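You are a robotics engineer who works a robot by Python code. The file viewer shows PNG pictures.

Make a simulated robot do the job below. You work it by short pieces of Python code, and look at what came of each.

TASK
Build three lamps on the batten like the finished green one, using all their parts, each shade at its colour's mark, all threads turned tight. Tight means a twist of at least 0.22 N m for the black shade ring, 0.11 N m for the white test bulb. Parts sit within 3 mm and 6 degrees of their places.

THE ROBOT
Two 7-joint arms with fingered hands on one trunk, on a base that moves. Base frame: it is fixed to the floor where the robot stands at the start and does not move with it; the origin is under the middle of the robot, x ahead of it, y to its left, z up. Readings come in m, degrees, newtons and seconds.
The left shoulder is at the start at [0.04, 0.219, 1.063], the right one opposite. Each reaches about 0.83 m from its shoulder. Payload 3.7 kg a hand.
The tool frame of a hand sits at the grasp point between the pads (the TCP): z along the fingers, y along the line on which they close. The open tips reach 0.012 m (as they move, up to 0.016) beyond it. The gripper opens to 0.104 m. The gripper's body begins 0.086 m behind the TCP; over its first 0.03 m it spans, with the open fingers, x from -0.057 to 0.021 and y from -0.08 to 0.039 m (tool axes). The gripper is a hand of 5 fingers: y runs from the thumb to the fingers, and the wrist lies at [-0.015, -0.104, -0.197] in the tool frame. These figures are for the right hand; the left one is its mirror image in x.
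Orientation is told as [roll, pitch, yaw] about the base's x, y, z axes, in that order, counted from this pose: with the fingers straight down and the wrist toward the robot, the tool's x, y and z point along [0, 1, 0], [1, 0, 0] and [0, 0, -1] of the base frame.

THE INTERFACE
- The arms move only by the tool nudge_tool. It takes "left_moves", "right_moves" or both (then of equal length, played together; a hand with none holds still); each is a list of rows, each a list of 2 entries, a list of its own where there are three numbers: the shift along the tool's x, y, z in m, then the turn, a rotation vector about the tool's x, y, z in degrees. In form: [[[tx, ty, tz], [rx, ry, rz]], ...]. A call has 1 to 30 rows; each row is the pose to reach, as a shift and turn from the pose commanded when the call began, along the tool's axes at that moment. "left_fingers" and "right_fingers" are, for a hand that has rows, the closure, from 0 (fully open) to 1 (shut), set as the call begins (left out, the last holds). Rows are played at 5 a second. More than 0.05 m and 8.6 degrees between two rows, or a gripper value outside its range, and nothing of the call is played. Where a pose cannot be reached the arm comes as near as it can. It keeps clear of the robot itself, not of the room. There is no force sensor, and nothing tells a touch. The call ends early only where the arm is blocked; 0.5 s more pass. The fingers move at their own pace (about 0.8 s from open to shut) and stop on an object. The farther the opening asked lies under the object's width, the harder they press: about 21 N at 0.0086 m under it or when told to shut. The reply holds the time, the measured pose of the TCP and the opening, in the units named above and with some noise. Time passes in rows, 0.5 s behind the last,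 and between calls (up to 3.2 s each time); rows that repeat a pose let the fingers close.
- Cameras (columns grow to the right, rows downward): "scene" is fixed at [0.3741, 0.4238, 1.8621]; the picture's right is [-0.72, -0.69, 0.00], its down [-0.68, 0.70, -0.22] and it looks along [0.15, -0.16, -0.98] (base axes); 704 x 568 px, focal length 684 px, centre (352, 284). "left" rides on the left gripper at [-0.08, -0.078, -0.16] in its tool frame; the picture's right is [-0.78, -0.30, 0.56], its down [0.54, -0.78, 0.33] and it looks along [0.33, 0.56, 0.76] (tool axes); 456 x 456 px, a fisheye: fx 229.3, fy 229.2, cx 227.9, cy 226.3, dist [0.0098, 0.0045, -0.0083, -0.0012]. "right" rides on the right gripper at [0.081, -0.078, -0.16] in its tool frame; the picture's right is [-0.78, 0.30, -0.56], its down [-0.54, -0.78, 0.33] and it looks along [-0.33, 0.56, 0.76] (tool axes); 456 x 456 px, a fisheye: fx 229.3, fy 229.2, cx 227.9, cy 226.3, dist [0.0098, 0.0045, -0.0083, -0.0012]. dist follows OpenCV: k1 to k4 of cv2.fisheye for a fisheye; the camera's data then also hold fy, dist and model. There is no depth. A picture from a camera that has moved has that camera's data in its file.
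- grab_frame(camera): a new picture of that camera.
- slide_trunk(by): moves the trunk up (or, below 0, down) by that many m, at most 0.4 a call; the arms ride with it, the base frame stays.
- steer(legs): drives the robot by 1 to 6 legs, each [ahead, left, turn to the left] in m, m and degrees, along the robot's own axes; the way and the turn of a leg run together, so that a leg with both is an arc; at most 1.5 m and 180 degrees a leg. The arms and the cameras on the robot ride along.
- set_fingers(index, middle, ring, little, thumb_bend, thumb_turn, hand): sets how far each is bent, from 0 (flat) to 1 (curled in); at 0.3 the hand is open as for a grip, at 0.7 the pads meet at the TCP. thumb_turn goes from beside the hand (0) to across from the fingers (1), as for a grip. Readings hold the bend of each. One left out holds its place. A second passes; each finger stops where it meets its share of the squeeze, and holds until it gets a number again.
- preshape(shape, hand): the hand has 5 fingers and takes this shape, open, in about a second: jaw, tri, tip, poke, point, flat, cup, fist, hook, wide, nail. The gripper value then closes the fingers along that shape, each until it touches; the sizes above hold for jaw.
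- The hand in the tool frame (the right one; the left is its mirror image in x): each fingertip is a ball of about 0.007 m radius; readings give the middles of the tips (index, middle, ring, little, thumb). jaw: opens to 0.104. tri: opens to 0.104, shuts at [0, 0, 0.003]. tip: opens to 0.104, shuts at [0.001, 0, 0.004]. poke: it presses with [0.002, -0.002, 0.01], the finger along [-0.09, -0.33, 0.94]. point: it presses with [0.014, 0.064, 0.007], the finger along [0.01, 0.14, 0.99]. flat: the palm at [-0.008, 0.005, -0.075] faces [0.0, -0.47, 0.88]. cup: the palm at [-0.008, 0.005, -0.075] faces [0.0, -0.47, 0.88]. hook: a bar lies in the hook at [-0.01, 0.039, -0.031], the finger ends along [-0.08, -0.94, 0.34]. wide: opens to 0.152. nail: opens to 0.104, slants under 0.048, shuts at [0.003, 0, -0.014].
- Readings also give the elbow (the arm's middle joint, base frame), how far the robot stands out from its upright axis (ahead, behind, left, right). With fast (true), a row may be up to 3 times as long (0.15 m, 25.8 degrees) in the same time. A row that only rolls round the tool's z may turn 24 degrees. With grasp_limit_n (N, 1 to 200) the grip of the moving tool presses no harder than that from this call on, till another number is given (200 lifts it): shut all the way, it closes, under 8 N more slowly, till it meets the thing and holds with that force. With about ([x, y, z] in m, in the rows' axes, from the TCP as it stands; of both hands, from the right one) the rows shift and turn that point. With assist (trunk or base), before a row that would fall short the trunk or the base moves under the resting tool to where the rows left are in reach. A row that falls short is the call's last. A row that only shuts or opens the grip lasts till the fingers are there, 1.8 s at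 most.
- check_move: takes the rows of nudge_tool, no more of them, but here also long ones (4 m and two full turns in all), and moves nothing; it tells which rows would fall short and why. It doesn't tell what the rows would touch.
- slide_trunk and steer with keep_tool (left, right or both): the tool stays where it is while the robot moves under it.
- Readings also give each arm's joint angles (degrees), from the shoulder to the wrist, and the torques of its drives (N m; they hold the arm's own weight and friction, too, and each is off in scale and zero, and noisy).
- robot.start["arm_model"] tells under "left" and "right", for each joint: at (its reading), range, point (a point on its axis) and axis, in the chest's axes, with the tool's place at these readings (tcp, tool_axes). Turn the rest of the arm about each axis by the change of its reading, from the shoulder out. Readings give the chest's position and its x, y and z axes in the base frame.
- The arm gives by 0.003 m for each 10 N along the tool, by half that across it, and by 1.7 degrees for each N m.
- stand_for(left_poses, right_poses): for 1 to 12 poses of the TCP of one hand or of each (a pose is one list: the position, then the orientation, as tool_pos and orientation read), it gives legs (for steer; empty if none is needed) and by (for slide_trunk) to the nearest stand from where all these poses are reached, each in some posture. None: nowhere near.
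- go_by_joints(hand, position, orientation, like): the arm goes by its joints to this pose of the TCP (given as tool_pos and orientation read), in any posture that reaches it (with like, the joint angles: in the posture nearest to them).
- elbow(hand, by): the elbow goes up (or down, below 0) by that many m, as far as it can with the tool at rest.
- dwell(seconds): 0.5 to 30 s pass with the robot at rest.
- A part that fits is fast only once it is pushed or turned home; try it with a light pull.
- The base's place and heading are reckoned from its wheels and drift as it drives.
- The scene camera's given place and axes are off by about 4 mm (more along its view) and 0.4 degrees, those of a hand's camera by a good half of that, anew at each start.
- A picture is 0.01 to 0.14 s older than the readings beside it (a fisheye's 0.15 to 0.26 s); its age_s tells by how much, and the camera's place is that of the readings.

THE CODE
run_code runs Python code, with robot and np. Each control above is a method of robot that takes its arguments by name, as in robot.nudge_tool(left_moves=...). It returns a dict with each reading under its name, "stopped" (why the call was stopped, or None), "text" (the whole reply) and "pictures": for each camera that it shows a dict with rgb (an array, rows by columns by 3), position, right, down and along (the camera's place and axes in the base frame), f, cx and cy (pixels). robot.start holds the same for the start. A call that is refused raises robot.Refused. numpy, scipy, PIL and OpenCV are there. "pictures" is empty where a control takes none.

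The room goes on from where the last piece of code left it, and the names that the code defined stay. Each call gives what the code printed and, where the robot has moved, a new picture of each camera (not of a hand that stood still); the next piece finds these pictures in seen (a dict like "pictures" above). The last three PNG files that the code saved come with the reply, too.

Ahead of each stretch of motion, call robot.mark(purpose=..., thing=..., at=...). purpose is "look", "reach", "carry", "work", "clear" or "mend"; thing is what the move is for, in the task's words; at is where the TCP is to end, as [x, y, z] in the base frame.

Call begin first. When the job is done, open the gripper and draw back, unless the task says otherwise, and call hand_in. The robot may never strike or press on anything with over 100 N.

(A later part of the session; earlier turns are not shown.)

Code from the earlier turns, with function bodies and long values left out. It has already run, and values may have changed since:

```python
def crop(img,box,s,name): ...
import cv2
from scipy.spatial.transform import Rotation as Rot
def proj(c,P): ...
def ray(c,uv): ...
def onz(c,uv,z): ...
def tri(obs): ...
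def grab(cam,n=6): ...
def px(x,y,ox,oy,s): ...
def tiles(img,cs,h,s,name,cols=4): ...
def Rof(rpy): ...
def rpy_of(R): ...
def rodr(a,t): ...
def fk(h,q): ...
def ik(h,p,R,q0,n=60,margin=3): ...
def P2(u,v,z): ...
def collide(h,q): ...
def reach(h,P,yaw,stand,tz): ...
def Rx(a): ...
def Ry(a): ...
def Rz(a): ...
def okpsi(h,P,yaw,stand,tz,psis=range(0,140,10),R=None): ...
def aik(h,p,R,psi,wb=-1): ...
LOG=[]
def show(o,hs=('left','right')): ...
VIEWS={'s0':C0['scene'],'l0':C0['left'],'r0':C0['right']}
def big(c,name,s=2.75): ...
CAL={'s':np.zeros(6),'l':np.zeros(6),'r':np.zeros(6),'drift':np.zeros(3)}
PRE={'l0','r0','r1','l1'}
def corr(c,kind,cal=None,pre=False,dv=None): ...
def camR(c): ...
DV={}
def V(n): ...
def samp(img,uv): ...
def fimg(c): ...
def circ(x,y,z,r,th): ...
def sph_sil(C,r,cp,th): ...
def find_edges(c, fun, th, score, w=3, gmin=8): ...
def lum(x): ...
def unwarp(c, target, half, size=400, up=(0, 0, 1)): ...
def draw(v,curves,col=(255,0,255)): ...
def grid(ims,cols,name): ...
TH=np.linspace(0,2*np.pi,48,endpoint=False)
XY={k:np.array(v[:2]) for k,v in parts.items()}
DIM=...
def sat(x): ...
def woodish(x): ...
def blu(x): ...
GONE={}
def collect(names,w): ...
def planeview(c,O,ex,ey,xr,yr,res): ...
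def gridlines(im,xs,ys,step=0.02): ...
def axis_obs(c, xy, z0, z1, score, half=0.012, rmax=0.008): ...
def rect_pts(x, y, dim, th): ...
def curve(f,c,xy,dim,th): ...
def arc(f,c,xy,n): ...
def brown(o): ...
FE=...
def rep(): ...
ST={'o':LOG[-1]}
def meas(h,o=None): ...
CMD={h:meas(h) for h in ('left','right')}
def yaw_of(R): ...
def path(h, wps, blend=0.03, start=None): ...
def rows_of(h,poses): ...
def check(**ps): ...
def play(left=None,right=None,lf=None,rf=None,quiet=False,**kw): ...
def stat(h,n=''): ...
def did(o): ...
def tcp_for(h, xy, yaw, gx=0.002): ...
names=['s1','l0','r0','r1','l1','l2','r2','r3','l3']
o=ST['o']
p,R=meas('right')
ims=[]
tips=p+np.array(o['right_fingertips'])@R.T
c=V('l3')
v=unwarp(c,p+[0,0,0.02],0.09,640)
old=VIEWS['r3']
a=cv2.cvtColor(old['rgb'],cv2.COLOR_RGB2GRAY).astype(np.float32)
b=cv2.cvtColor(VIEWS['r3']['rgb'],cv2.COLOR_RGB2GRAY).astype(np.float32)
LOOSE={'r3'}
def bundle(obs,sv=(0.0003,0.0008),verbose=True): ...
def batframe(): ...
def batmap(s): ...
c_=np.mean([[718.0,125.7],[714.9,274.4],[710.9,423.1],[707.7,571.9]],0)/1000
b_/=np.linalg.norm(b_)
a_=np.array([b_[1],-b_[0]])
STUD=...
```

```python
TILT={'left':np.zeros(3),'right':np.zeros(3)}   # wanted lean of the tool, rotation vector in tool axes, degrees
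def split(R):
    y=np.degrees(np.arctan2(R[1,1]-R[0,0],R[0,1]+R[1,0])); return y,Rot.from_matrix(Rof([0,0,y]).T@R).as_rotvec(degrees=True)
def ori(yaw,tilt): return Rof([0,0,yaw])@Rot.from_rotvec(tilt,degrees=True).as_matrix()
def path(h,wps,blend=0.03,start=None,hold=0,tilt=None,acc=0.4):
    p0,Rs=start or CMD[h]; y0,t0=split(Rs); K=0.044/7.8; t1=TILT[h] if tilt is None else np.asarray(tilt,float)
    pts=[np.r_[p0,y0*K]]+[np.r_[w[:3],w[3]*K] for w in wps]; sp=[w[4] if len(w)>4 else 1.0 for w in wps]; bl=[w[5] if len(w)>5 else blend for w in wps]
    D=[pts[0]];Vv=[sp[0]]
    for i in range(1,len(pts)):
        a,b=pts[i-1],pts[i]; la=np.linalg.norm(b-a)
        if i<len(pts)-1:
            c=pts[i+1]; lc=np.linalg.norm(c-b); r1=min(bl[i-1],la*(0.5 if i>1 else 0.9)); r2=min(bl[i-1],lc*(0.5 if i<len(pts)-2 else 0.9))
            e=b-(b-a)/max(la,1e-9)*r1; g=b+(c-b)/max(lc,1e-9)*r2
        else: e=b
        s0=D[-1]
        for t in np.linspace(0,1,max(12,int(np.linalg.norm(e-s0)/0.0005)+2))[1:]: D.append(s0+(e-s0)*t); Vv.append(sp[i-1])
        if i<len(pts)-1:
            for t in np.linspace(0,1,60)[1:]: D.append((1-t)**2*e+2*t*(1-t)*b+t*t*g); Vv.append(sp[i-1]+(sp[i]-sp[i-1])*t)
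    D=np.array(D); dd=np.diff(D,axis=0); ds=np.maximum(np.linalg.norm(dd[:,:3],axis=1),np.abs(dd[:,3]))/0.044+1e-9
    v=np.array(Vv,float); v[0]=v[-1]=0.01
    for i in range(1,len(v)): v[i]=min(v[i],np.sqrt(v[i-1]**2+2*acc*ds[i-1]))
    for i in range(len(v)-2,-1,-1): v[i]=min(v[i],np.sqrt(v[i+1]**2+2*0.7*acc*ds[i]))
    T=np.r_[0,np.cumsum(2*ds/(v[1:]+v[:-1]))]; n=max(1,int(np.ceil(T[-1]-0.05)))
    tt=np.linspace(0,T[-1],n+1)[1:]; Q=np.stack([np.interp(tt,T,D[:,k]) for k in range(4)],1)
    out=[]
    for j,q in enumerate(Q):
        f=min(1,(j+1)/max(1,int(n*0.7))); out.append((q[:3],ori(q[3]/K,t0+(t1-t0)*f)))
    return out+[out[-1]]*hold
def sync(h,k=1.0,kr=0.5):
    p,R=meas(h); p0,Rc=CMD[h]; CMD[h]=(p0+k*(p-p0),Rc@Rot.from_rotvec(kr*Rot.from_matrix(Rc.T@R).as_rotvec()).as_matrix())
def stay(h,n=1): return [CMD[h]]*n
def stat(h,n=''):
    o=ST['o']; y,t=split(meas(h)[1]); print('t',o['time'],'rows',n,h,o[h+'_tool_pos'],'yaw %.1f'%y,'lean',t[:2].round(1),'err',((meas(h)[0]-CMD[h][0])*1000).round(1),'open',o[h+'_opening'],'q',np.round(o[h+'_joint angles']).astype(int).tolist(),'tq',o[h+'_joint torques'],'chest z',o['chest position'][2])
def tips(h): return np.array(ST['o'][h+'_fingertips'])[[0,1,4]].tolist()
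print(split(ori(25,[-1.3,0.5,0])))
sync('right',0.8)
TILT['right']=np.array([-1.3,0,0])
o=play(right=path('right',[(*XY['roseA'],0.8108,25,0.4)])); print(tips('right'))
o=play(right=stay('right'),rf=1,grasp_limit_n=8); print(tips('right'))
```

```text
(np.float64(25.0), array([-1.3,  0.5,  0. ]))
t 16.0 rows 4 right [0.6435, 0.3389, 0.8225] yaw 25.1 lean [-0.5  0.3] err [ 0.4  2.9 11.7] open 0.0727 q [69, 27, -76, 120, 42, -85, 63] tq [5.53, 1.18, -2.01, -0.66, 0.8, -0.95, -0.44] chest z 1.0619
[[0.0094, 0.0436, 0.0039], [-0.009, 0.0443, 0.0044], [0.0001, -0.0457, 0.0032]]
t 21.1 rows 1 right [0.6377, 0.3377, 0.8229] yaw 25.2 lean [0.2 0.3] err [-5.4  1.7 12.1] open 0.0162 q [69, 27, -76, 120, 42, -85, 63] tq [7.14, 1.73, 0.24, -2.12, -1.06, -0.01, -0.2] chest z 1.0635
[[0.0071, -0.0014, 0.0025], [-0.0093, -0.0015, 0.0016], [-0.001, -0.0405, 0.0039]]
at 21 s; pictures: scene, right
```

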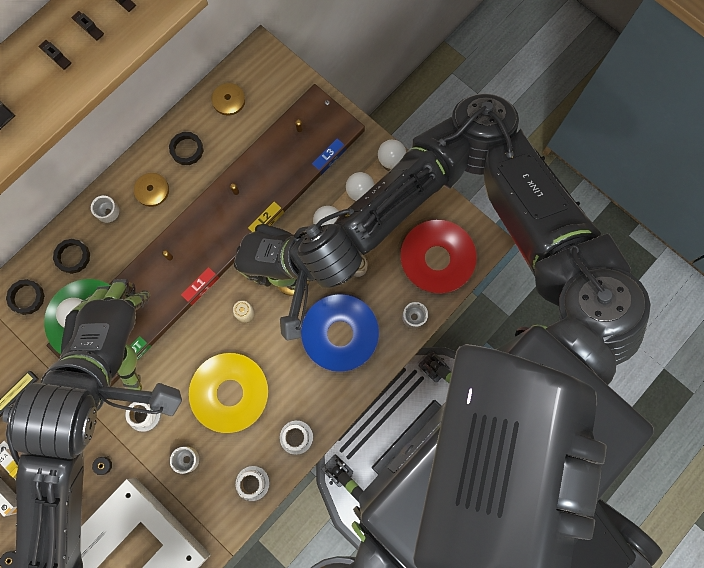

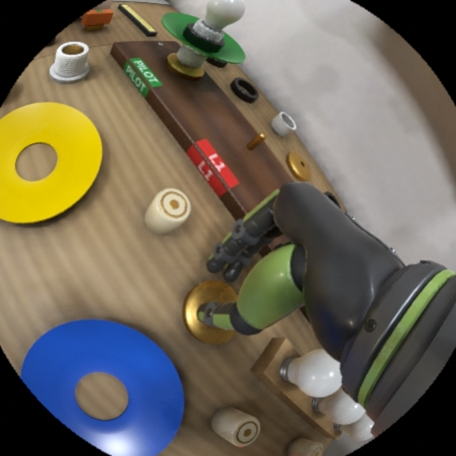

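```python
VIEWS['r4']=grab('right',4); VIEWS['l4']=grab('left',4); VIEWS['s4']=grab('scene',4)
o=ST['o']; p,R=meas('right'); tp=p+np.array(o['right_fingertips'])@R.T; print(tp,o['right_bend'])
ims=[]
for n,hw in (('r4',0.09),('l4',0.10)):
    c=V(n); v=unwarp(c,p+[0,0,0.0],hw,660); ims.append(draw(v,[sph_sil(t,0.007,c['position'],TH[::2]) for t in tp]+[circ(*XY['roseA'],0.800,0.0275,TH)],(255,0,255)))
grid(ims,2,'a.png'); big(VIEWS['l4'],'b.png')
def wrench(h,o,o0):
    q=o[h+'_joint angles']; p,R,pts,axs=fk(h,q); J=np.vstack([np.cross(axs,p-pts).T,axs.T])
    d=np.array(o0[h+'_joint torques'])-np.array(o[h+'_joint torques']); W=np.array([1,1,1,1,5,5,20.])
    w=np.linalg.lstsq(J.T*W[:,None],d*W,rcond=None)[0]; return w[:3],w[3:],R
F,M,R_=wrench('right',LOG[-2],LOG[-3]); print(F,M,'tool',F@R_,M@R_,'line',np.cross(F,M)@R_/(F@F))
F,M,R_=wrench('right',LOG[-1],LOG[-3]); print(F,M,'tool',F@R_,M@R_,'line',np.cross(F,M)@R_/(F@F))
print(LOG[-2]['text'])
```

```text
[[0.6334 0.3435 0.8204]
 [0.6403 0.3287 0.8213]
 [0.6445 0.3123 0.8882]
 [0.6487 0.3008 0.8928]
 [0.6015 0.3196 0.8191]] [0.72, 0.73, 1.0, 1.0, 0.55, 1.0]
[ 0.8535  2.6481 20.824 ] [-0.2944  0.4099 -0.3083] tool [  2.2073   2.0953 -20.7874] [ 0.493  -0.0996  0.311 ] line [-0.0032 -0.0248 -0.0028]
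[-5.6606  1.7806 21.6797] [-1.1614  1.0117 -0.3985] tool [  4.1452  -4.4177 -21.6454] [ 1.4045 -0.6258  0.4089] line [-0.0304 -0.0635  0.0071]
time: 16.0
left_tool_pos: [0.6562, 0.5256, 0.9893]
left_orientation: [-0.3, 0.0, -44.6]
left_opening: 0.1037
left_shape: jaw
left_bend: [0.3, 0.3, 0.3, 0.3, 0.3, 0.97]
left_fingertips: [[-0.0054, 0.0578, 0.0038], [0.0111, 0.0587, 0.004], [0.0285, 0.0603, -0.0001], [0.0431, 0.0567, -0.0189], [0.0, -0.0593, 0.0018]]
left_joint angles: [76.9, 56.0, -47.6, 114.8, 89.1, -85.4, 11.3]
left_joint torques: [10.28, 3.25, 4.71, -0.07, -0.17, 0.64, 0.06]
left_elbow: [0.4463, 0.8095, 1.0328]
right_tool_pos: [0.6435, 0.3389, 0.8225]
right_orientation: [0.3, -0.5, 25.1]
right_opening: 0.0727
right_shape: tri
right_bend: [0.42, 0.42, 0.95, 0.96, 0.42, 0.99]
right_fingertips: [[0.0094, 0.0436, 0.0039], [-0.009, 0.0443, 0.0044], [-0.0248, -0.0069, -0.0548], [-0.0356, -0.0076, -0.0624], [0.0001, -0.0457, 0.0032]]
right_joint angles: [68.8, 26.7, -76.4, 120.2, 41.8, -85.1, 62.8]
right_joint torques: [5.53, 1.18, -2.01, -0.66, 0.8, -0.95, -0.44]
right_elbow: [0.5332, -0.0087, 0.9612]
right joints allow a turn about the tool's z of: [110.0, -220.0]
trunk travel left (down, up): [-0.299, 0.173]
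robot x, y, heading: [0.2171, 0.3357, 0.6]
stands out: [0.521, 0.399, 0.553, 0.408]
chest position: [0.2178, 0.3341, 1.0619]
chest axes: [[1.0, 0.0037, -0.0002], [-0.0037, 1.0, -0.0014], [0.0002, 0.0014, 1.0]]
at 23 s; pictures: a.png, b.png
```

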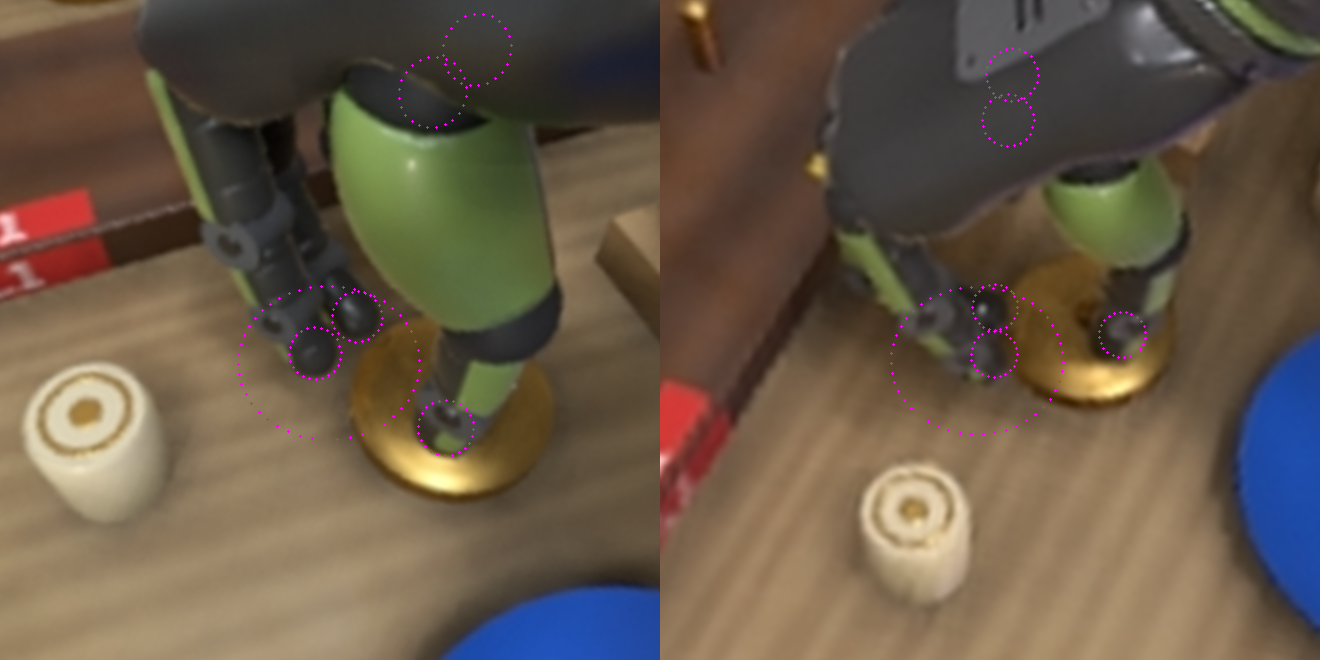

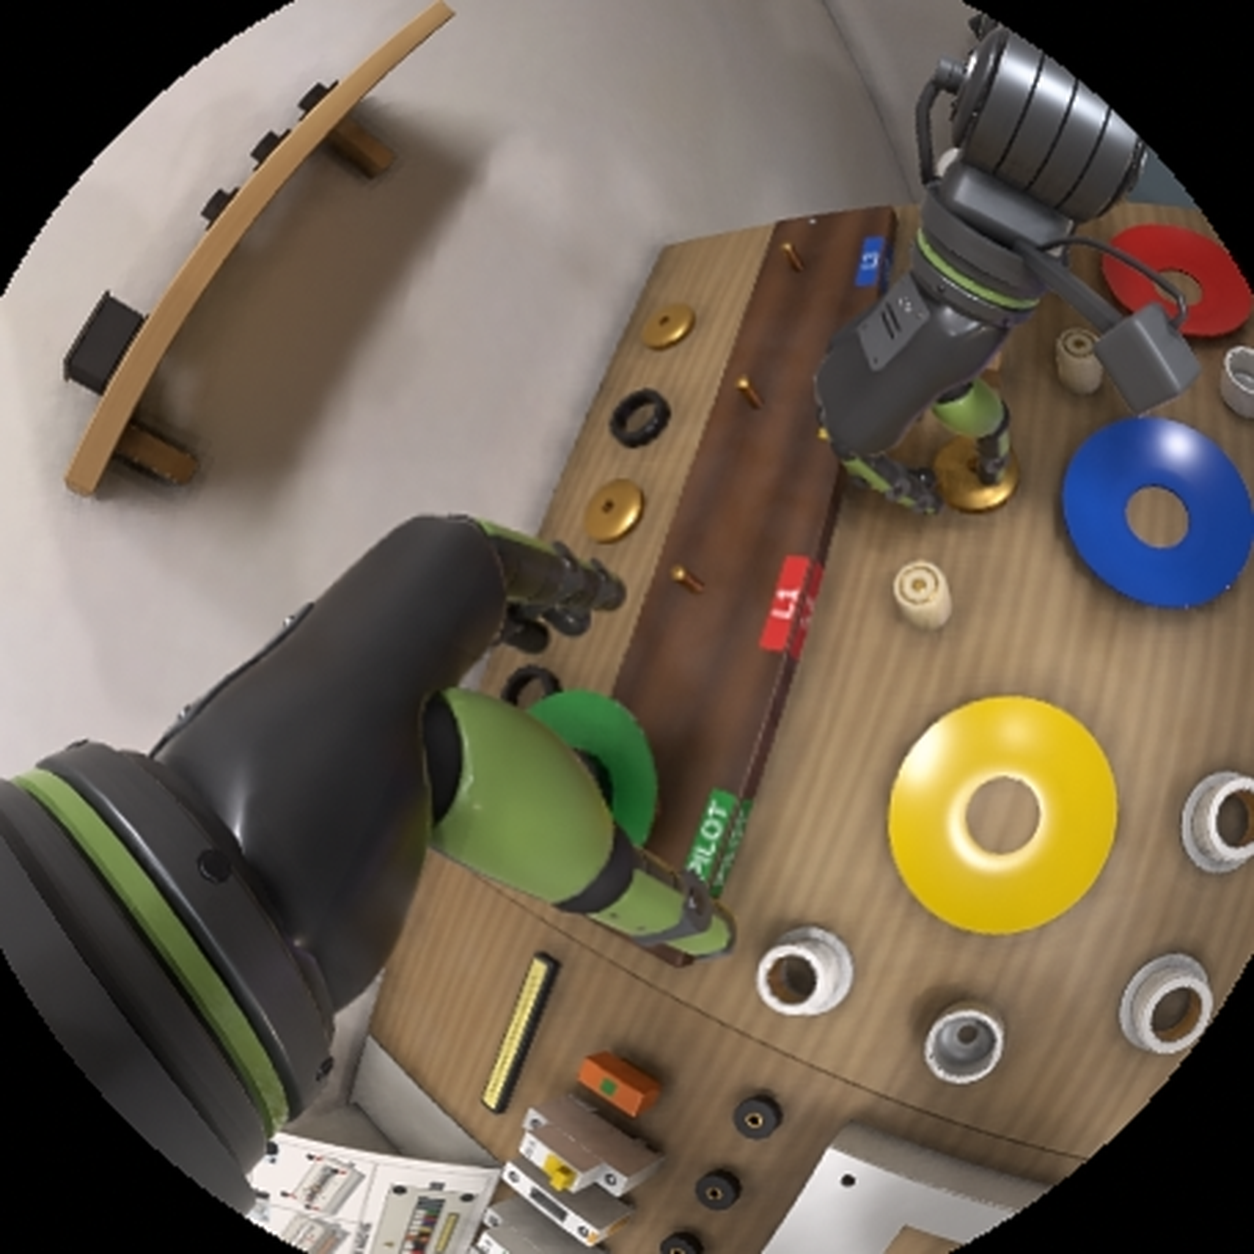

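```python
GONE.update({n:('roseA',) for n in ('r4','l4','s4')})
def localize(n,sv=(0.002,0.006),ws=(5,3,1.5),verbose=True):
    x=DV.get(n,np.zeros(6)).copy(); sig=np.array([sv[0]]*3+[sv[1]]*3)
    for w in ws:
        DV[n]=x.copy(); ob=collect([n],w)[n]
        c=V(n); P=np.vstack([curve(o[0],c,XY,DIM,o[1]) for o in ob]); e=np.vstack([o[2] for o in ob]); nn=np.vstack([o[3] for o in ob])
        def res(x): return ((proj(corr(VIEWS[n],n[0],pre=n in PRE,dv=x),P)-e)*nn).sum(1)
        for it in range(5):
            r=res(x); J=np.stack([(res(x+1e-5*np.eye(6)[i])-r)/1e-5 for i in range(6)],1); wt=1/(1+(r/(0.25*w))**2)/0.6**2
            x=x-np.linalg.solve(J.T@(J*wt[:,None])+np.diag(1/sig**2),J.T@(r*wt)+x/sig**2)
    DV[n]=x; r=res(x)
    if verbose: print(n,'pts',len(r),'med',np.median(np.abs(r)).round(2),'dv',(x*1000).round(1))
    return x
localize('r4'); localize('l4')
print(VIEWS['r4']['position'],V('r4')['position'])
for z in (0.805,0.81,0.815,0.82):
    vr=unwarp(V('r4'),p,0.09,660); vl=unwarp(V('l4'),p,0.10,660)
    print(z,onz(vr,(452,405),z),onz(vl,(1090-660,328),z))
ims=[planeview(V(n),[0,0,0.805],[0,-1,0],[-1,0,0],(-0.40,-0.25),(-0.70,-0.55),0.00035) for n in('s4','r4','l4')]
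grid([gridlines(*i) for i in ims],3,'a.png')
big(VIEWS['r4'],'b.png')
```

```text
r4 pts 351 med 0.17 dv [-1.2 -1.9  2.1 -0.2  1.5  0.6]
l4 pts 471 med 0.12 dv [-0.4  0.   0.1  0.9 -0.9 -0.1]
[0.535  0.3771 0.9823] [0.5364 0.3776 0.9801]
0.805 [0.6124 0.3105 0.805 ] [0.6139 0.3131 0.805 ]
0.81 [0.6102 0.3124 0.81  ] [0.6129 0.3161 0.81  ]
0.815 [0.608  0.3143 0.815 ] [0.612  0.3192 0.815 ]
0.82 [0.6059 0.3162 0.82  ] [0.611  0.3222 0.82  ]
at 23 s; pictures: a.png, b.png
```

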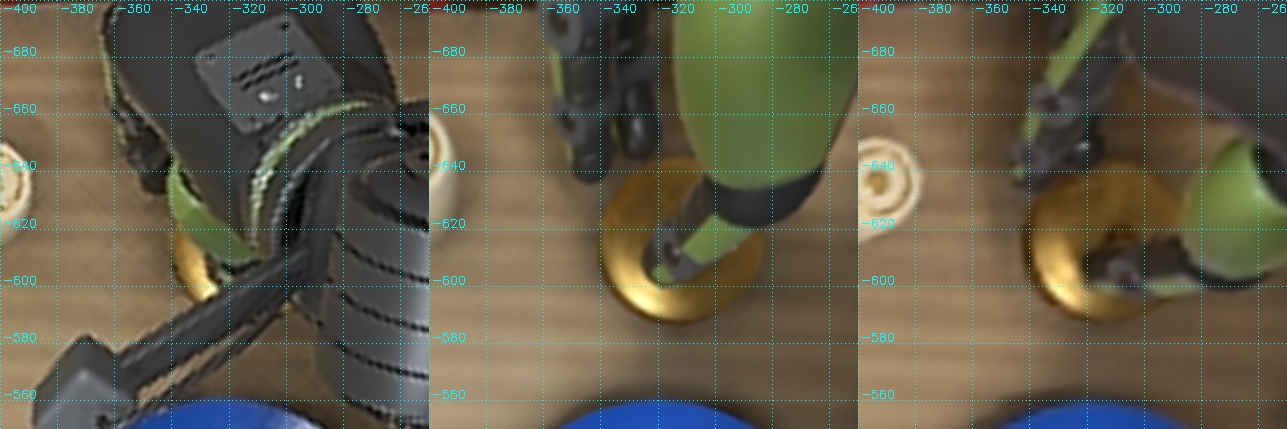

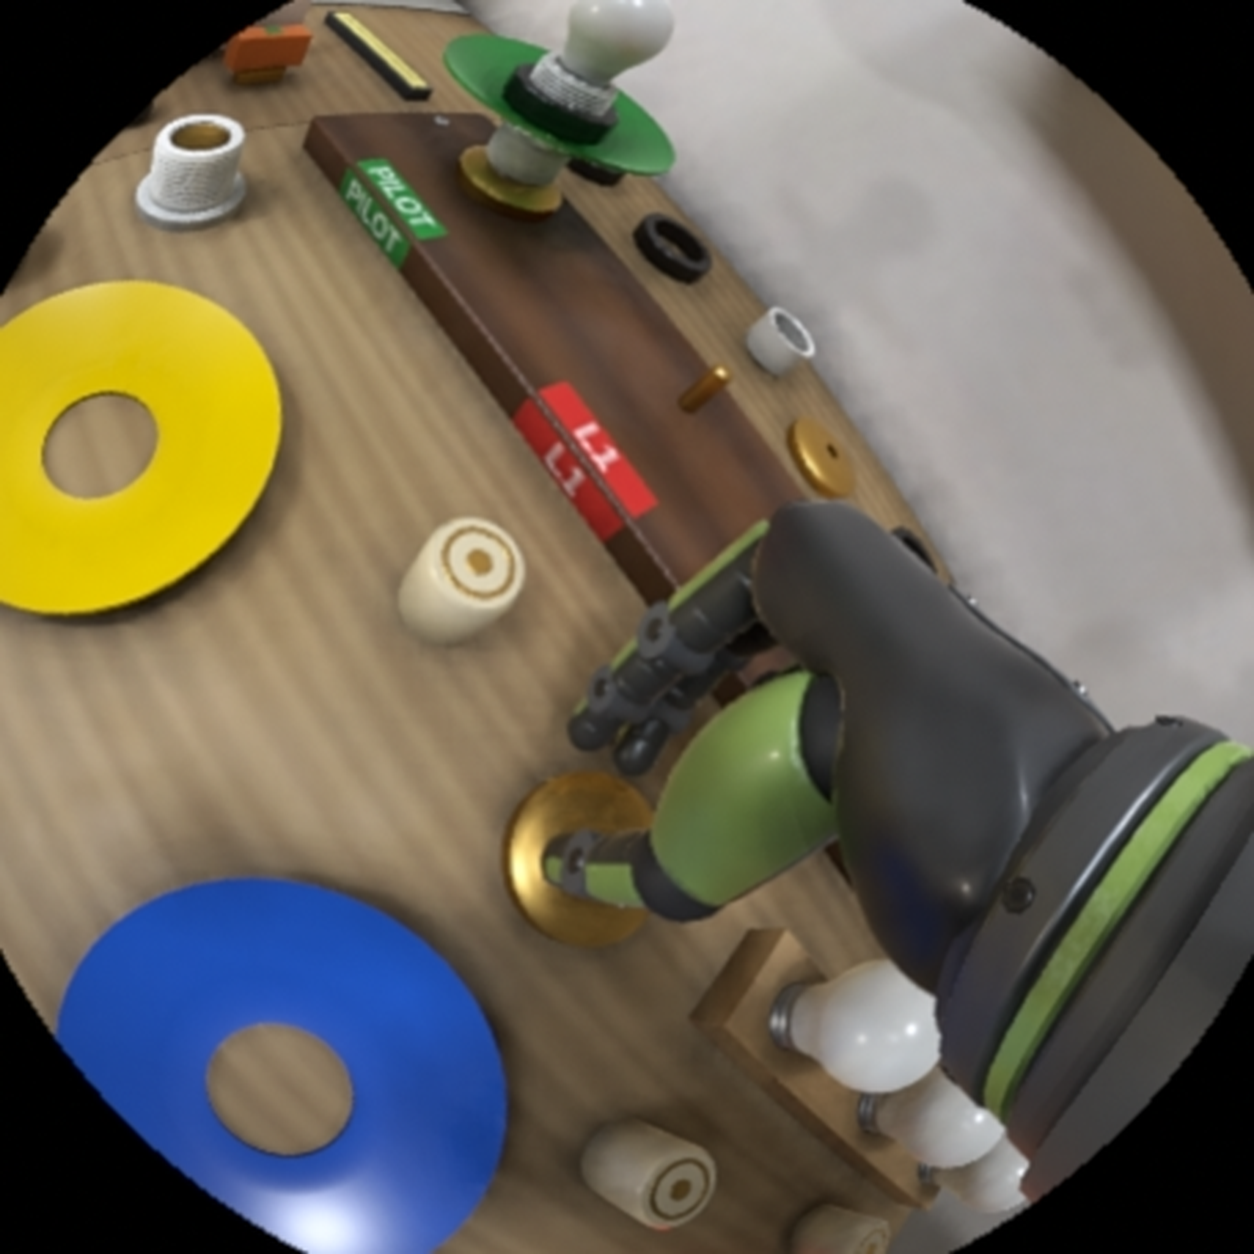

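```python
for o in LOG[-3:]: print(o['time'],list(o['pictures'].keys()),[ (k,v['age_s']) for k,v in o['pictures'].items()])
ims=[]
for o in LOG[-3:]:
    if 'right' in o['pictures']:
        c=corr(o['pictures']['right'],'r'); p_,R_=meas('right',o); tp=p_+np.array(o['right_fingertips'])@R_.T
        v=unwarp(c,p_,0.09,440); ims.append(draw(v,[sph_sil(t,0.007,c['position'],TH[::2]) for t in tp]+[circ(*XY['roseA'],0.800,0.0275,TH)],(255,0,255)))
if ims: grid(ims,3,'a.png')
print(LOG[-1]['text'])
```

```text
14.8 [] []
16.0 [] []
21.1 [] []
time: 21.1
left_tool_pos: [0.6555, 0.5256, 0.9913]
left_orientation: [-0.1, 0.1, -44.6]
left_opening: 0.1037
left_shape: jaw
left_bend: [0.3, 0.3, 0.3, 0.3, 0.3, 0.97]
left_fingertips: [[-0.0054, 0.0578, 0.0038], [0.0111, 0.0587, 0.004], [0.0285, 0.0603, -0.0001], [0.0431, 0.0567, -0.0189], [0.0, -0.0593, 0.0018]]
left_joint angles: [76.9, 56.0, -47.5, 114.8, 89.1, -85.4, 11.3]
left_joint torques: [10.01, 3.83, 4.84, -0.05, -0.12, 0.74, -0.02]
left_elbow: [0.4465, 0.8102, 1.0332]
right_tool_pos: [0.6377, 0.3377, 0.8229]
right_orientation: [0.3, 0.2, 25.2]
right_opening: 0.0162
right_shape: tri
right_bend: [0.72, 0.73, 1.0, 1.0, 0.55, 1.0]
right_fingertips: [[0.0071, -0.0014, 0.0025], [-0.0093, -0.0015, 0.0016], [-0.0255, -0.0049, -0.0654], [-0.0377, -0.006, -0.0701], [-0.001, -0.0405, 0.0039]]
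right_joint angles: [68.8, 26.7, -76.5, 120.4, 42.4, -85.4, 62.7]
right_joint torques: [7.14, 1.73, 0.24, -2.12, -1.06, -0.01, -0.2]
right_elbow: [0.5339, -0.0055, 0.9604]
right joints allow a turn about the tool's z of: [110.0, -220.0]
trunk travel left (down, up): [-0.299, 0.173]
robot x, y, heading: [0.217, 0.3356, 0.6]
stands out: [0.519, 0.4, 0.552, 0.409]
chest position: [0.2167, 0.3351, 1.0635]
chest axes: [[1.0, 0.0035, 0.0015], [-0.0035, 1.0, -0.0007], [-0.0016, 0.0007, 1.0]]
at 23 s; pictures: none, as the robot has not moved
```

```python
robot.mark(purpose='mend',thing='brass rose',at=[0.615,0.312,0.84])
p0=CMD['right'][0]
o=play(right=path('right',[(p0[0],p0[1],0.845,25,0.5,0.012),(0.615,0.312,0.84,20,0.4)],hold=1),rf=0.25,grasp_limit_n=10); print(tips('right'))
VIEWS['r5']=grab('right',4); VIEWS['l5']=grab('left',4); VIEWS['s5']=grab('scene',4)
GONE.update({n:('roseA',) for n in ('r5','l5','s5')})
localize('r5'); localize('l5')
def fitpart(kind,views,xy,dz=0.0,fit_z=False,ws=(4,2.5,1.5),show=None):
    # place of one part from its outlines; kind like 'roseA'; dz = lift over its resting height
    x=np.array([xy[0],xy[1],dz],float); fs=[f for f in FE if f[0]==kind]
    def cv(f,c,x,th): return curve(f,c,{kind:x[:2]},{f[2]:DIM[f[2]]+x[2],f[3]:DIM[f[3]]},th)
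    for w in ws:
        ob=[]
        for n in views:
            c=V(n)
            for f in fs:
                th=arc(f,c,{kind:x[:2]},f[7]*2); rpx=DIM[f[3]]/np.linalg.norm(np.r_[x[:2],DIM[f[2]]+x[2]]-c['position'])*c['f']
                e,nn,ok,ci,co=find_edges(c,lambda t:cv(f,c,x,t),th,f[5],w=min(w,max(1.5,rpx*0.5)),gmin=5); ok&=f[6](ci,co)
                if ok.sum()>=4: ob.append((n,c,f,th[ok],e[ok],nn[ok]))
        def res(x): return np.concatenate([((proj(c,cv(f,c,x,th))-e)*nn).sum(1) for n,c,f,th,e,nn in ob])
        for it in range(6):
            r=res(x); J=np.stack([(res(x+1e-5*np.eye(3)[i])-r)/1e-5 for i in range(3)],1); wt=1/(1+(r/(0.3*w))**2)/0.6**2
            pr=np.diag([1e2,1e2,1/(fit_z or 1e-6)**2]); x=x-np.linalg.solve(J.T@(J*wt[:,None])+pr,J.T@(r*wt)+pr@np.array([0,0,x[2]-dz]))
    r=res(x); print(kind,views,(x*1000).round(1),'pts',len(r),'med',np.median(np.abs(r)).round(2))
    if show is not None:
        for n in views:
            c=V(n); v=unwarp(c,np.r_[x[:2],DIM[fs[0][2]]+x[2]],max(0.055,DIM[fs[0][3]]*1.3),430); show.append(draw(v,[cv(f,c,x,arc(f,c,{kind:x[:2]},f[7])) for f in fs]))
    return x
ims=[]; x=fitpart('roseA',['r5','l5'],(0.615,0.312),fit_z=0.005,show=ims); fitpart('roseA',['r5'],x[:2]); fitpart('roseA',['l5'],x[:2])
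grid(ims,2,'a.png')
```

```text
t 25.1 rows 6 right [0.6147, 0.3126, 0.8395] yaw 20.3 lean [-1.2  0. ] err [-0.3  0.6 -0.5] open 0.075 q [69, 30, -75, 130, 41, -93, 70] tq [12.76, 0.24, 5.02, 1.49, -0.68, 0.27, 0.09] chest z 1.0624
[[0.008, 0.0462, 0.0036], [-0.0092, 0.0456, 0.0044], [-0.0004, -0.0467, 0.0039]]
r5 pts 395 med 0.17 dv [-2.  -3.1  2.9 -1.7  2.3  0.4]
l5 pts 492 med 0.13 dv [-1.5  1.2 -0.3 -1.7 -0.2 -0. ]
roseA ['r5', 'l5'] [617.  313.1   1.9] pts 110 med 0.2
roseA ['r5'] [618.2 312.6   0. ] pts 51 med 0.4
roseA ['l5'] [617.4 312.2   0. ] pts 57 med 0.14
at 25 s; pictures: scene, right, a.png
```

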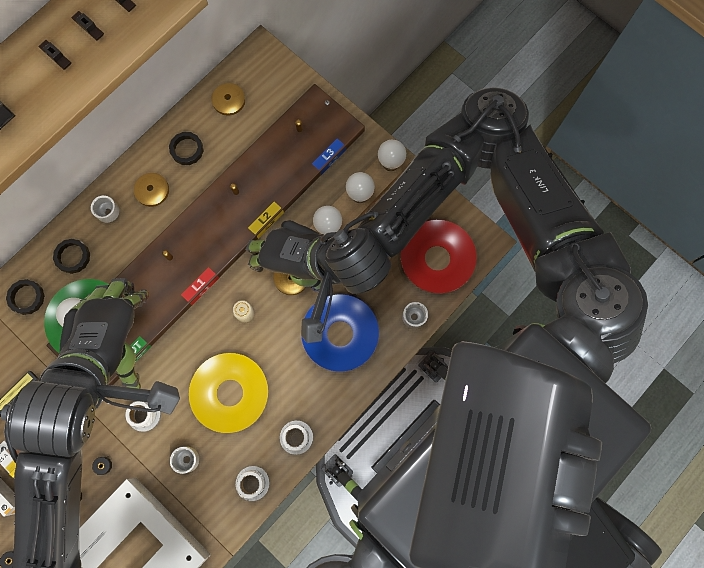

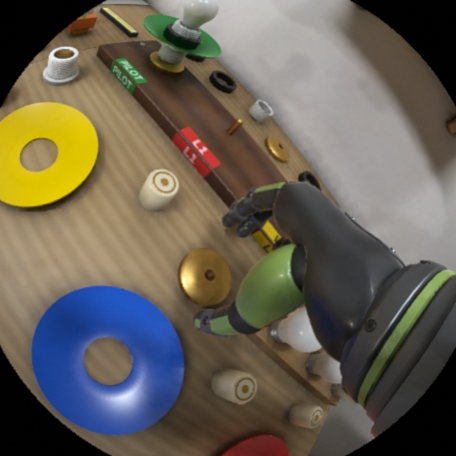

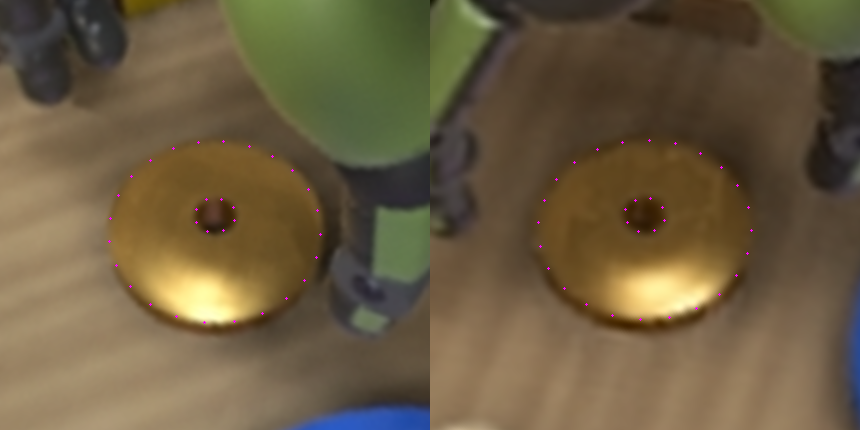

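```python
names=['s1','l0','r0','r1','l1','l2','r2','r3','l3','r4','l4','r5','l5']
LOOSE={'r3'}
for w in (3,2,1.5):
    obs=collect(names,w); sd=bundle(obs,sv=(0.0007,0.0015),verbose=(w==1.5))
rep(); print(sd[2]['bat_z'])
for n in names[1:]:
    c0=corr(VIEWS[n],n[0],pre=n in PRE); print(n,VIEWS[n]['position'],((V(n)['position']-c0['position'])*1000).round(1),(np.degrees(Rot.from_matrix(camR(V(n)).T@camR(c0)).as_rotvec())).round(2))
```

```text
{'s1': (700, 0.14), 'l0': (556, 0.11), 'r0': (572, 0.14), 'r1': (734, 0.19), 'l1': (375, 0.12), 'l2': (548, 0.13), 'r2': (569, 0.15), 'r3': (391, 0.15), 'l3': (457, 0.12), 'r4': (351, 0.15), 'l4': (470, 0.12), 'r5': (394, 0.16), 'l5': (491, 0.12)}
s [-1.9 -3.9  0.  -4.1  2.1 -2.7] [1.9 1.7 2.5 1.5 1.7 2.3]
l [-2.2 -0.7  1.5 -3.1  4.7 -1.2] [1.  0.8 1.1 1.5 1.2 1.8]
r [-0.7  1.   0.5  0.2  1.6 -2. ] [1.  0.9 1.1 1.5 1.2 1.8]
drift [-1.5  2.7  4.5] [1.  1.1 1. ]
{'sh_z': 815.5, 'sh_r': 60.0, 'shh_z': 803.0, 'shh_r': 20.1, 'bu_z': 860.1, 'bu_r': 22.2, 'sl_z': 834.8, 'sl_r': 19.0, 'sli_r': 13.3, 'slf_z': 807.1, 'slf_r': 24.9, 'cp_z': 829.1, 'cp_r': 19.5, 'cpi_r': 15.4, 'in_z': 835.0, 'in_r': 14.2, 'ro_z': 807.2, 'ro_r': 27.4, 'roh_z': 813.1, 'roh_r': 5.1, 'ri_z': 813.8, 'ri_r': 26.9, 'rii_r': 20.0, 'rib_z': 802.7, 'gs_z': 881.3, 'gb_z': 928.0, 'bat_z': 821.5, 'bat_a': 23.3, 'lab_h': 30.3, 'lab_w': 8.0, 'bat_b': 0.0, 'one': 30.0}
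{'roseA': [640.9, 335.9], 'roseB': [884.1, 367.6], 'roseC': [910.1, 168.6], 'capA': [431.6, 223.4], 'capB': [529.4, 618.9], 'capC': [906.1, 441.9], 'insA': [626.9, 403.6], 'insB': [550.5, 227.5], 'insC': [571.0, 104.2], 'shellA': [624.5, 618.8], 'shellB': [433.8, 574.6], 'shellC': [434.2, 482.1], 'red': [470.0, 126.9], 'blue': [497.1, 322.8], 'yellow': [554.9, 506.0], 'ringA': [894.1, 279.1], 'ringB': [890.7, 531.2], 'ringC': [892.5, 625.5], 'bulbA': [626.6, 216.0], 'bulbB': [628.3, 142.2], 'bulbC': [630.0, 68.6], 'L1': [772.2, 424.6], 'L2': [775.3, 276.0], 'L3': [778.3, 127.4], 'pilot': [768.4, 571.8], 'lab3': [715.0, 127.2], 'lab2': [712.0, 275.0], 'lab1': [708.4, 422.8], 'lab0': [705.4, 570.7], 'back': [812.1, 344.3]}
{'l0': [-0.1, -0.0, -0.3, 0.5, -0.7, -0.5], 'r0': [0.6, 1.6, -0.3, -0.1, -1.1, -0.6], 'r1': [-0.3, -0.3, 0.3, -0.3, 0.6, 0.7], 'l1': [-0.3, 1.2, 1.9, 0.0, 0.3, -0.7], 'l2': [0.6, -1.0, -1.4, -0.9, 0.2, 1.5], 'r2': [0.4, 1.1, -1.4, 0.8, -1.2, -0.7], 'r3': [1.6, -1.9, -1.4, 5.7, -0.5, -1.2], 'l3': [0.2, -0.5, 0.7, 0.2, 1.1, -0.1], 'r4': [-0.1, -0.5, 0.3, 0.4, 0.8, 0.2], 'l4': [0.1, -0.4, -0.1, 1.1, -0.2, -0.3], 'r5': [-0.7, -1.7, 1.2, -0.9, 1.1, 0.1], 'l5': [-0.8, 0.8, -0.6, -1.3, -0.0, -0.1]}
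0.0014394147868185742
l0 [0.3245 0.2295 1.2373] [-0.1 -0.1  0.3] [ 0.01 -0.05  0.02]
r0 [0.349  0.0724 1.2275] [-1.2 -1.2  0.1] [0.03 0.05 0.05]
r1 [0.313  0.0318 1.1295] [ 0.1  0.4 -0.3] [ 0.   -0.02 -0.05]
l1 [0.3261 0.1887 1.1513] [ 1.2  0.9 -1.7] [-0.03  0.02  0.02]
l2 [0.5466 0.524  1.15  ] [-1.2 -1.   1.1] [ 0.09  0.01 -0.04]
r2 [0.5325 0.3671 1.1291] [-1.1 -1.2  0.9] [0.03 0.04 0.08]
r3 [0.5358 0.3772 1.0118] [1.  0.7 2.6] [ 0.16 -0.16  0.24]
l3 [0.5458 0.5245 1.1513] [ 0.3 -0.7 -0.5] [-0.02  0.06 -0.02]
r4 [0.535  0.3771 0.9823] [ 0.3  0.5 -0.1] [ 0.   -0.05 -0.01]
l4 [0.5437 0.5241 1.1514] [-0.  -0.4  0.2] [-0.06 -0.03 -0.02]
r5 [0.5103 0.3598 0.998 ] [ 1.3  1.6 -0.7] [-0.06 -0.02 -0.06]
l5 [0.5463 0.523  1.1502] [0.1 1.1 0.6] [0.05 0.02 0.05]
at 25 s; pictures: none, as the robot has not moved
```

```python
x=fitpart('roseA',['r5','l5'],(0.615,0.312))
def hand_off(n):
    # where the map sees this hand's camera, less where the readings put it
    return V(n)['position']-corr(VIEWS[n],n[0])['position']
print(hand_off('r5'))
g=x[:2]-hand_off('r5')[:2]*0.7
o0=ST['o']; sync('right',0.5)
o=play(right=path('right',[(*g,0.824,20,0.15)],hold=1))
print(wrench('right',o,o0)[0])
NV=[6]
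def look(*cams,n=4,gone=None):
    k=NV[0]; NV[0]+=1; out=[]
    for cam in cams:
        nm=cam[0]+str(k); VIEWS[nm]=grab(cam,n); GONE[nm]=tuple(MOVED); out.append(nm)
        if cam!='scene': localize(nm); print('   hand off',(hand_off(nm)*1000).round(1))
    return out
MOVED=['roseA']
vs=look('right','left'); ims=[]; fitpart('roseA',vs,x[:2],show=ims)
p,R=meas('right'); tp=p+np.array(o['right_fingertips'])@R.T
for n in vs:
    c=V(n); ims.append(draw(unwarp(c,p,0.07,430),[sph_sil(t,0.007,c['position'],TH[::2]) for t in tp]))
grid(ims,2,'a.png')
```

```text
roseA ['r5', 'l5'] [615.6 312.5   0. ] pts 110 med 0.29
[ 0.0013  0.0016 -0.0007]
t 25.9 rows 4 right [0.6149, 0.313, 0.8236] yaw 19.8 lean [-1.4  0.1] err [ 0.2  1.7 -0.4] open 0.075 q [67, 30, -76, 130, 38, -92, 70] tq [12.45, 0.42, 5.15, 1.45, -0.74, 0.45, -0.01] chest z 1.0624
[-0.7092  1.0649  0.9491]
r6 pts 382 med 0.16 dv [ 1.9 -2.9 -2.8 -0.7 -0.6  1.3]
   hand off [0.7 1.3 4.2]
l6 pts 484 med 0.11 dv [-0.9  0.8 -0.5 -1.3  0.9 -0. ]
   hand off [0.2 1.1 0.7]
roseA ['r6', 'l6'] [615.6 312.4   0. ] pts 110 med 0.33
at 26 s; pictures: scene, right, a.png
```

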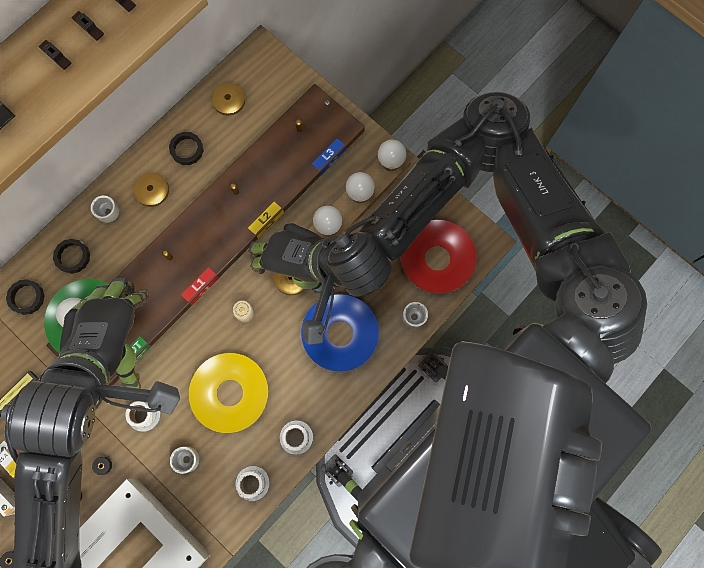

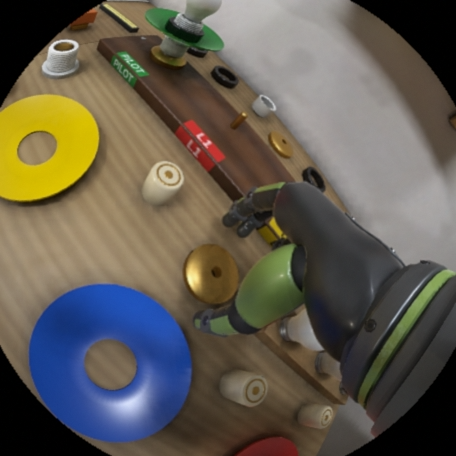

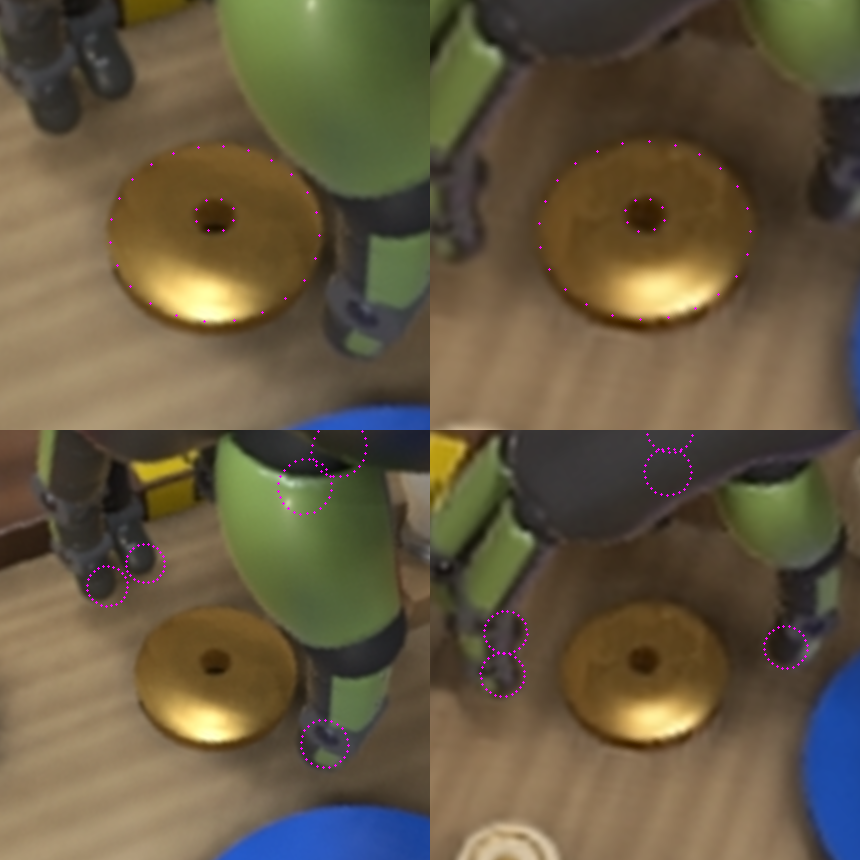

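```python
o0=ST['o']
o=play(right=path('right',[(0.6150,0.3112,0.8140,20,0.1)],hold=1))
print(wrench('right',o,o0)[0],tips('right'))
```

```text
t 27.0 rows 4 right [0.6153, 0.3123, 0.8133] yaw 19.8 lean [-1.4  0.1] err [ 0.3  1.1 -0.7] open 0.075 q [67, 31, -78, 129, 37, -90, 71] tq [11.77, 0.52, 5.58, 1.74, -0.76, 0.34, -0.07] chest z 1.0603
[1.1576 1.1311 0.21  ] [[0.008, 0.0462, 0.0036], [-0.0092, 0.0456, 0.0044], [-0.0004, -0.0467, 0.0039]]
at 27 s; pictures: scene, right
```

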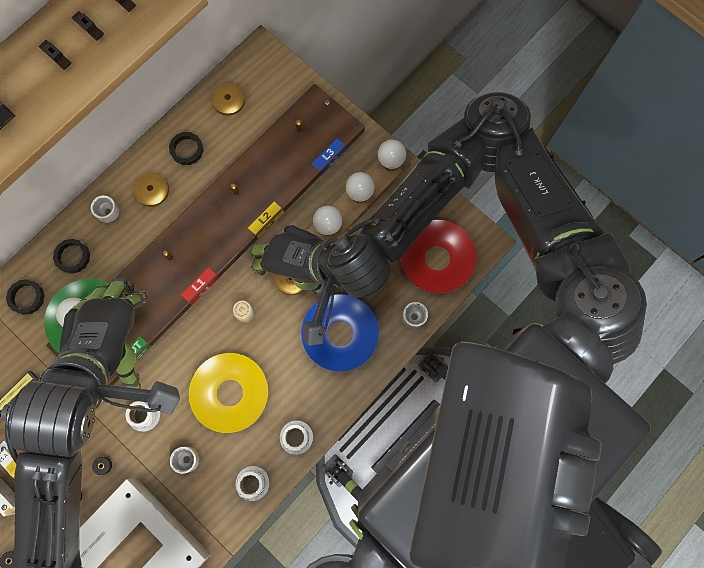

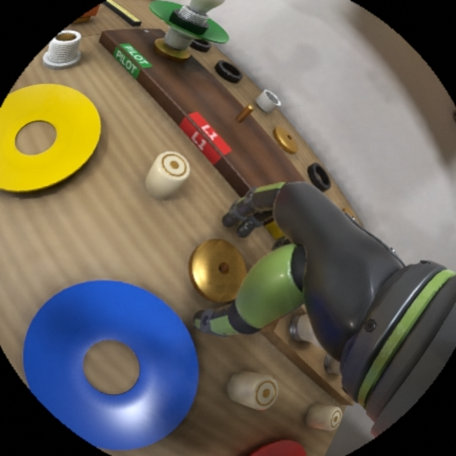

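```python
o=play(right=stay('right'),rf=1,grasp_limit_n=10); print(tips('right'),o['right_bend'])
vs=look('right','left'); ims=[]; x=fitpart('roseA',vs,x[:2],fit_z=0.003,show=ims)
p,R=meas('right'); tp=p+np.array(o['right_fingertips'])@R.T
for n in vs:
    c=V(n); ims.append(draw(unwarp(c,p,0.07,430),[sph_sil(t,0.007,c['position'],TH[::2]) for t in tp]))
grid(ims,2,'a.png')
```

```text
t 28.5 rows 1 right [0.6153, 0.3121, 0.8135] yaw 19.8 lean [-1.4  0.1] err [ 0.3  0.9 -0.5] open 0.0485 q [67, 31, -78, 129, 37, -90, 71] tq [12.64, -0.22, 5.31, 1.54, -0.74, 0.33, 0.05] chest z 1.0603
[[0.0089, 0.0298, 0.0036], [-0.009, 0.0323, 0.0028], [-0.0004, -0.0315, 0.0023]] [0.52, 0.51, 0.96, 0.97, 0.5, 1.0]
r7 pts 331 med 0.15 dv [-1.  -1.4  0.3  0.8  0.8  1.4]
   hand off [ 0.4  1.7 -0.3]
l7 pts 506 med 0.11 dv [-1.1  0.8 -0.5 -1.2  1.  -0. ]
   hand off [0.4 1.2 0.7]
roseA ['r7', 'l7'] [614.3 312.7   1.3] pts 90 med 0.24
at 29 s; pictures: scene, right, a.png
```

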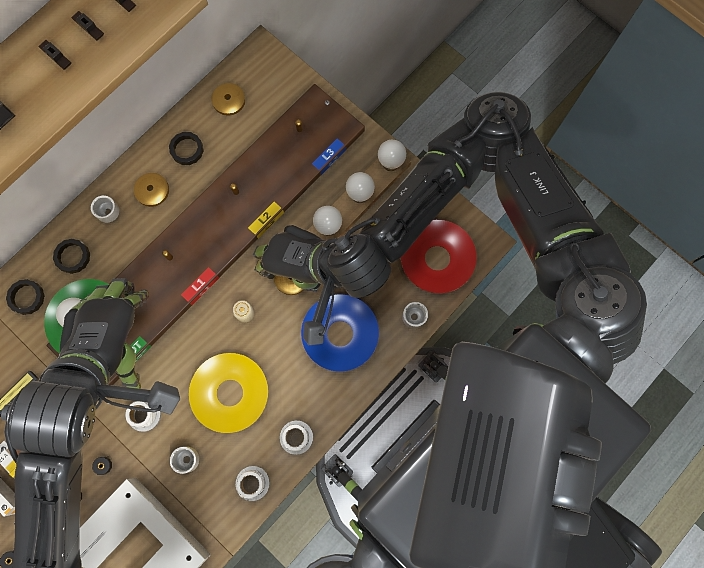

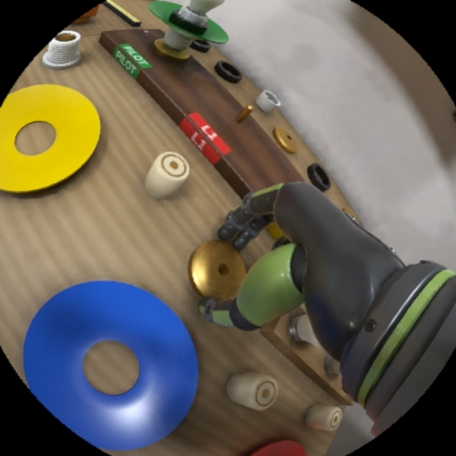

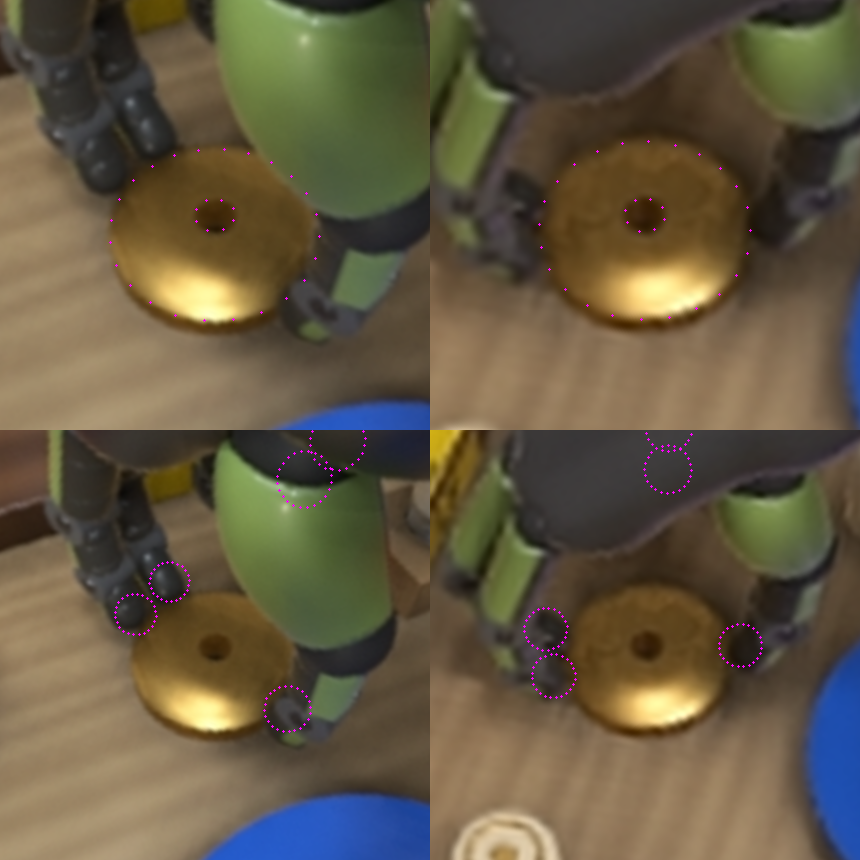

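```python
def in_hand(n,P):
    # a map point seen in view n, in the axes of that camera
    c=V(n); return camR(c)@(np.asarray(P)-c['position'])
x0=fitpart('roseA',['r7'],x[:2]); H0=in_hand('r7',np.r_[x0[:2],DIM['roh_z']])
robot.mark(purpose='carry',thing='brass rose',at=[0.775,0.276,0.833])
p0=CMD['right'][0]; g=XY['L2']
o=play(right=path('right',[(p0[0],p0[1],0.878,20,0.4),(g[0],g[1]-0.002,0.878,20,0.8,0.015),(g[0],g[1]-0.002,0.868,20,0.15)]))
o=did(robot.dwell(seconds=0.5)); stat('right'); print(tips('right'))
vs=look('right','left','scene'); c=V(vs[0]); P=c['position']+camR(c).T@H0; print('hole if not slipped',P,'stud',XY['L2'])
ims=[]; x=fitpart('roseA',vs[:2],P[:2],dz=P[2]-DIM['roh_z'],fit_z=0.003,show=ims)
for n in vs[:2]: fitpart('roseA',[n],P[:2],dz=P[2]-DIM['roh_z'])
for n in vs:
    c=V(n); ims.append(draw(unwarp(c,np.r_[XY['L2'],0.85],0.05,430),[circ(*XY['L2'],z,0.0045,TH[::3]) for z in (DIM['bat_z'],0.845)]))
grid(ims,3,'a.png')
```

```text
roseA ['r7'] [614.9 312.5   0. ] pts 40 med 0.31
t 31.0 rows 10 right [0.7752, 0.2737, 0.8678] yaw 19.9 lean [-1.4  0.2] err [-0.1 -0.3 -0.2] open 0.0 q [75, 30, -69, 98, 52, -77, 44] tq [15.73, 0.68, 5.85, 1.63, -0.55, 0.7, 0.06] chest z 1.0592
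t 31.5 rows  right [0.7751, 0.2736, 0.8677] yaw 19.8 lean [-1.4  0.1] err [-0.2 -0.4 -0.3] open 0.0 q [75, 30, -69, 98, 52, -77, 44] tq [16.01, -0.06, 6.95, 1.09, -0.45, 0.57, 0.05] chest z 1.0592
[[0.0093, 0.0036, 0.0038], [-0.008, 0.0034, 0.0027], [0.0002, -0.0029, 0.0018]]
r8 pts 193 med 0.18 dv [ 0.5 -1.1  1.4 -0.8 -3.9 -0.9]
   hand off [ 1.8  0.3 -0.4]
l8 pts 526 med 0.11 dv [-0.9  0.6 -0.6 -1.4  0.5  0.4]
   hand off [0.2 0.9 0.7]
hole if not slipped [0.7751 0.2747 0.8663] stud [0.7753 0.276 ]
Traceback (most recent call last):
  File "code31", line 11, in <module>
    ims=[]; x=fitpart('roseA',vs[:2],P[:2],dz=P[2]-DIM['roh_z'],fit_z=0.003,show=ims)
              ~~~~~~~^^^^^^^^^^^^^^^^^^^^^^^^^^^^^^^^^^^^^^^^^^^^^^^^^^^^^^^^^^^^^^^^
  File "code26", line 22, in fitpart
    r=res(x); J=np.stack([(res(x+1e-5*np.eye(3)[i])-r)/1e-5 for i in range(3)],1); wt=1/(1+(r/(0.3*w))**2)/0.6**2
  File "code26", line 20, in res
    def res(x): return np.concatenate([((proj(c,cv(f,c,x,th))-e)*nn).sum(1) for n,c,f,th,e,nn in ob])
                       ~~~~~~~~~~~~~~^^^^^^^^^^^^^^^^^^^^^^^^^^^^^^^^^^^^^^^^^^^^^^^^^^^^^^^^^^^^^^^^
ValueError: need at least one array to concatenate
at 32 s; pictures: scene, right
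```

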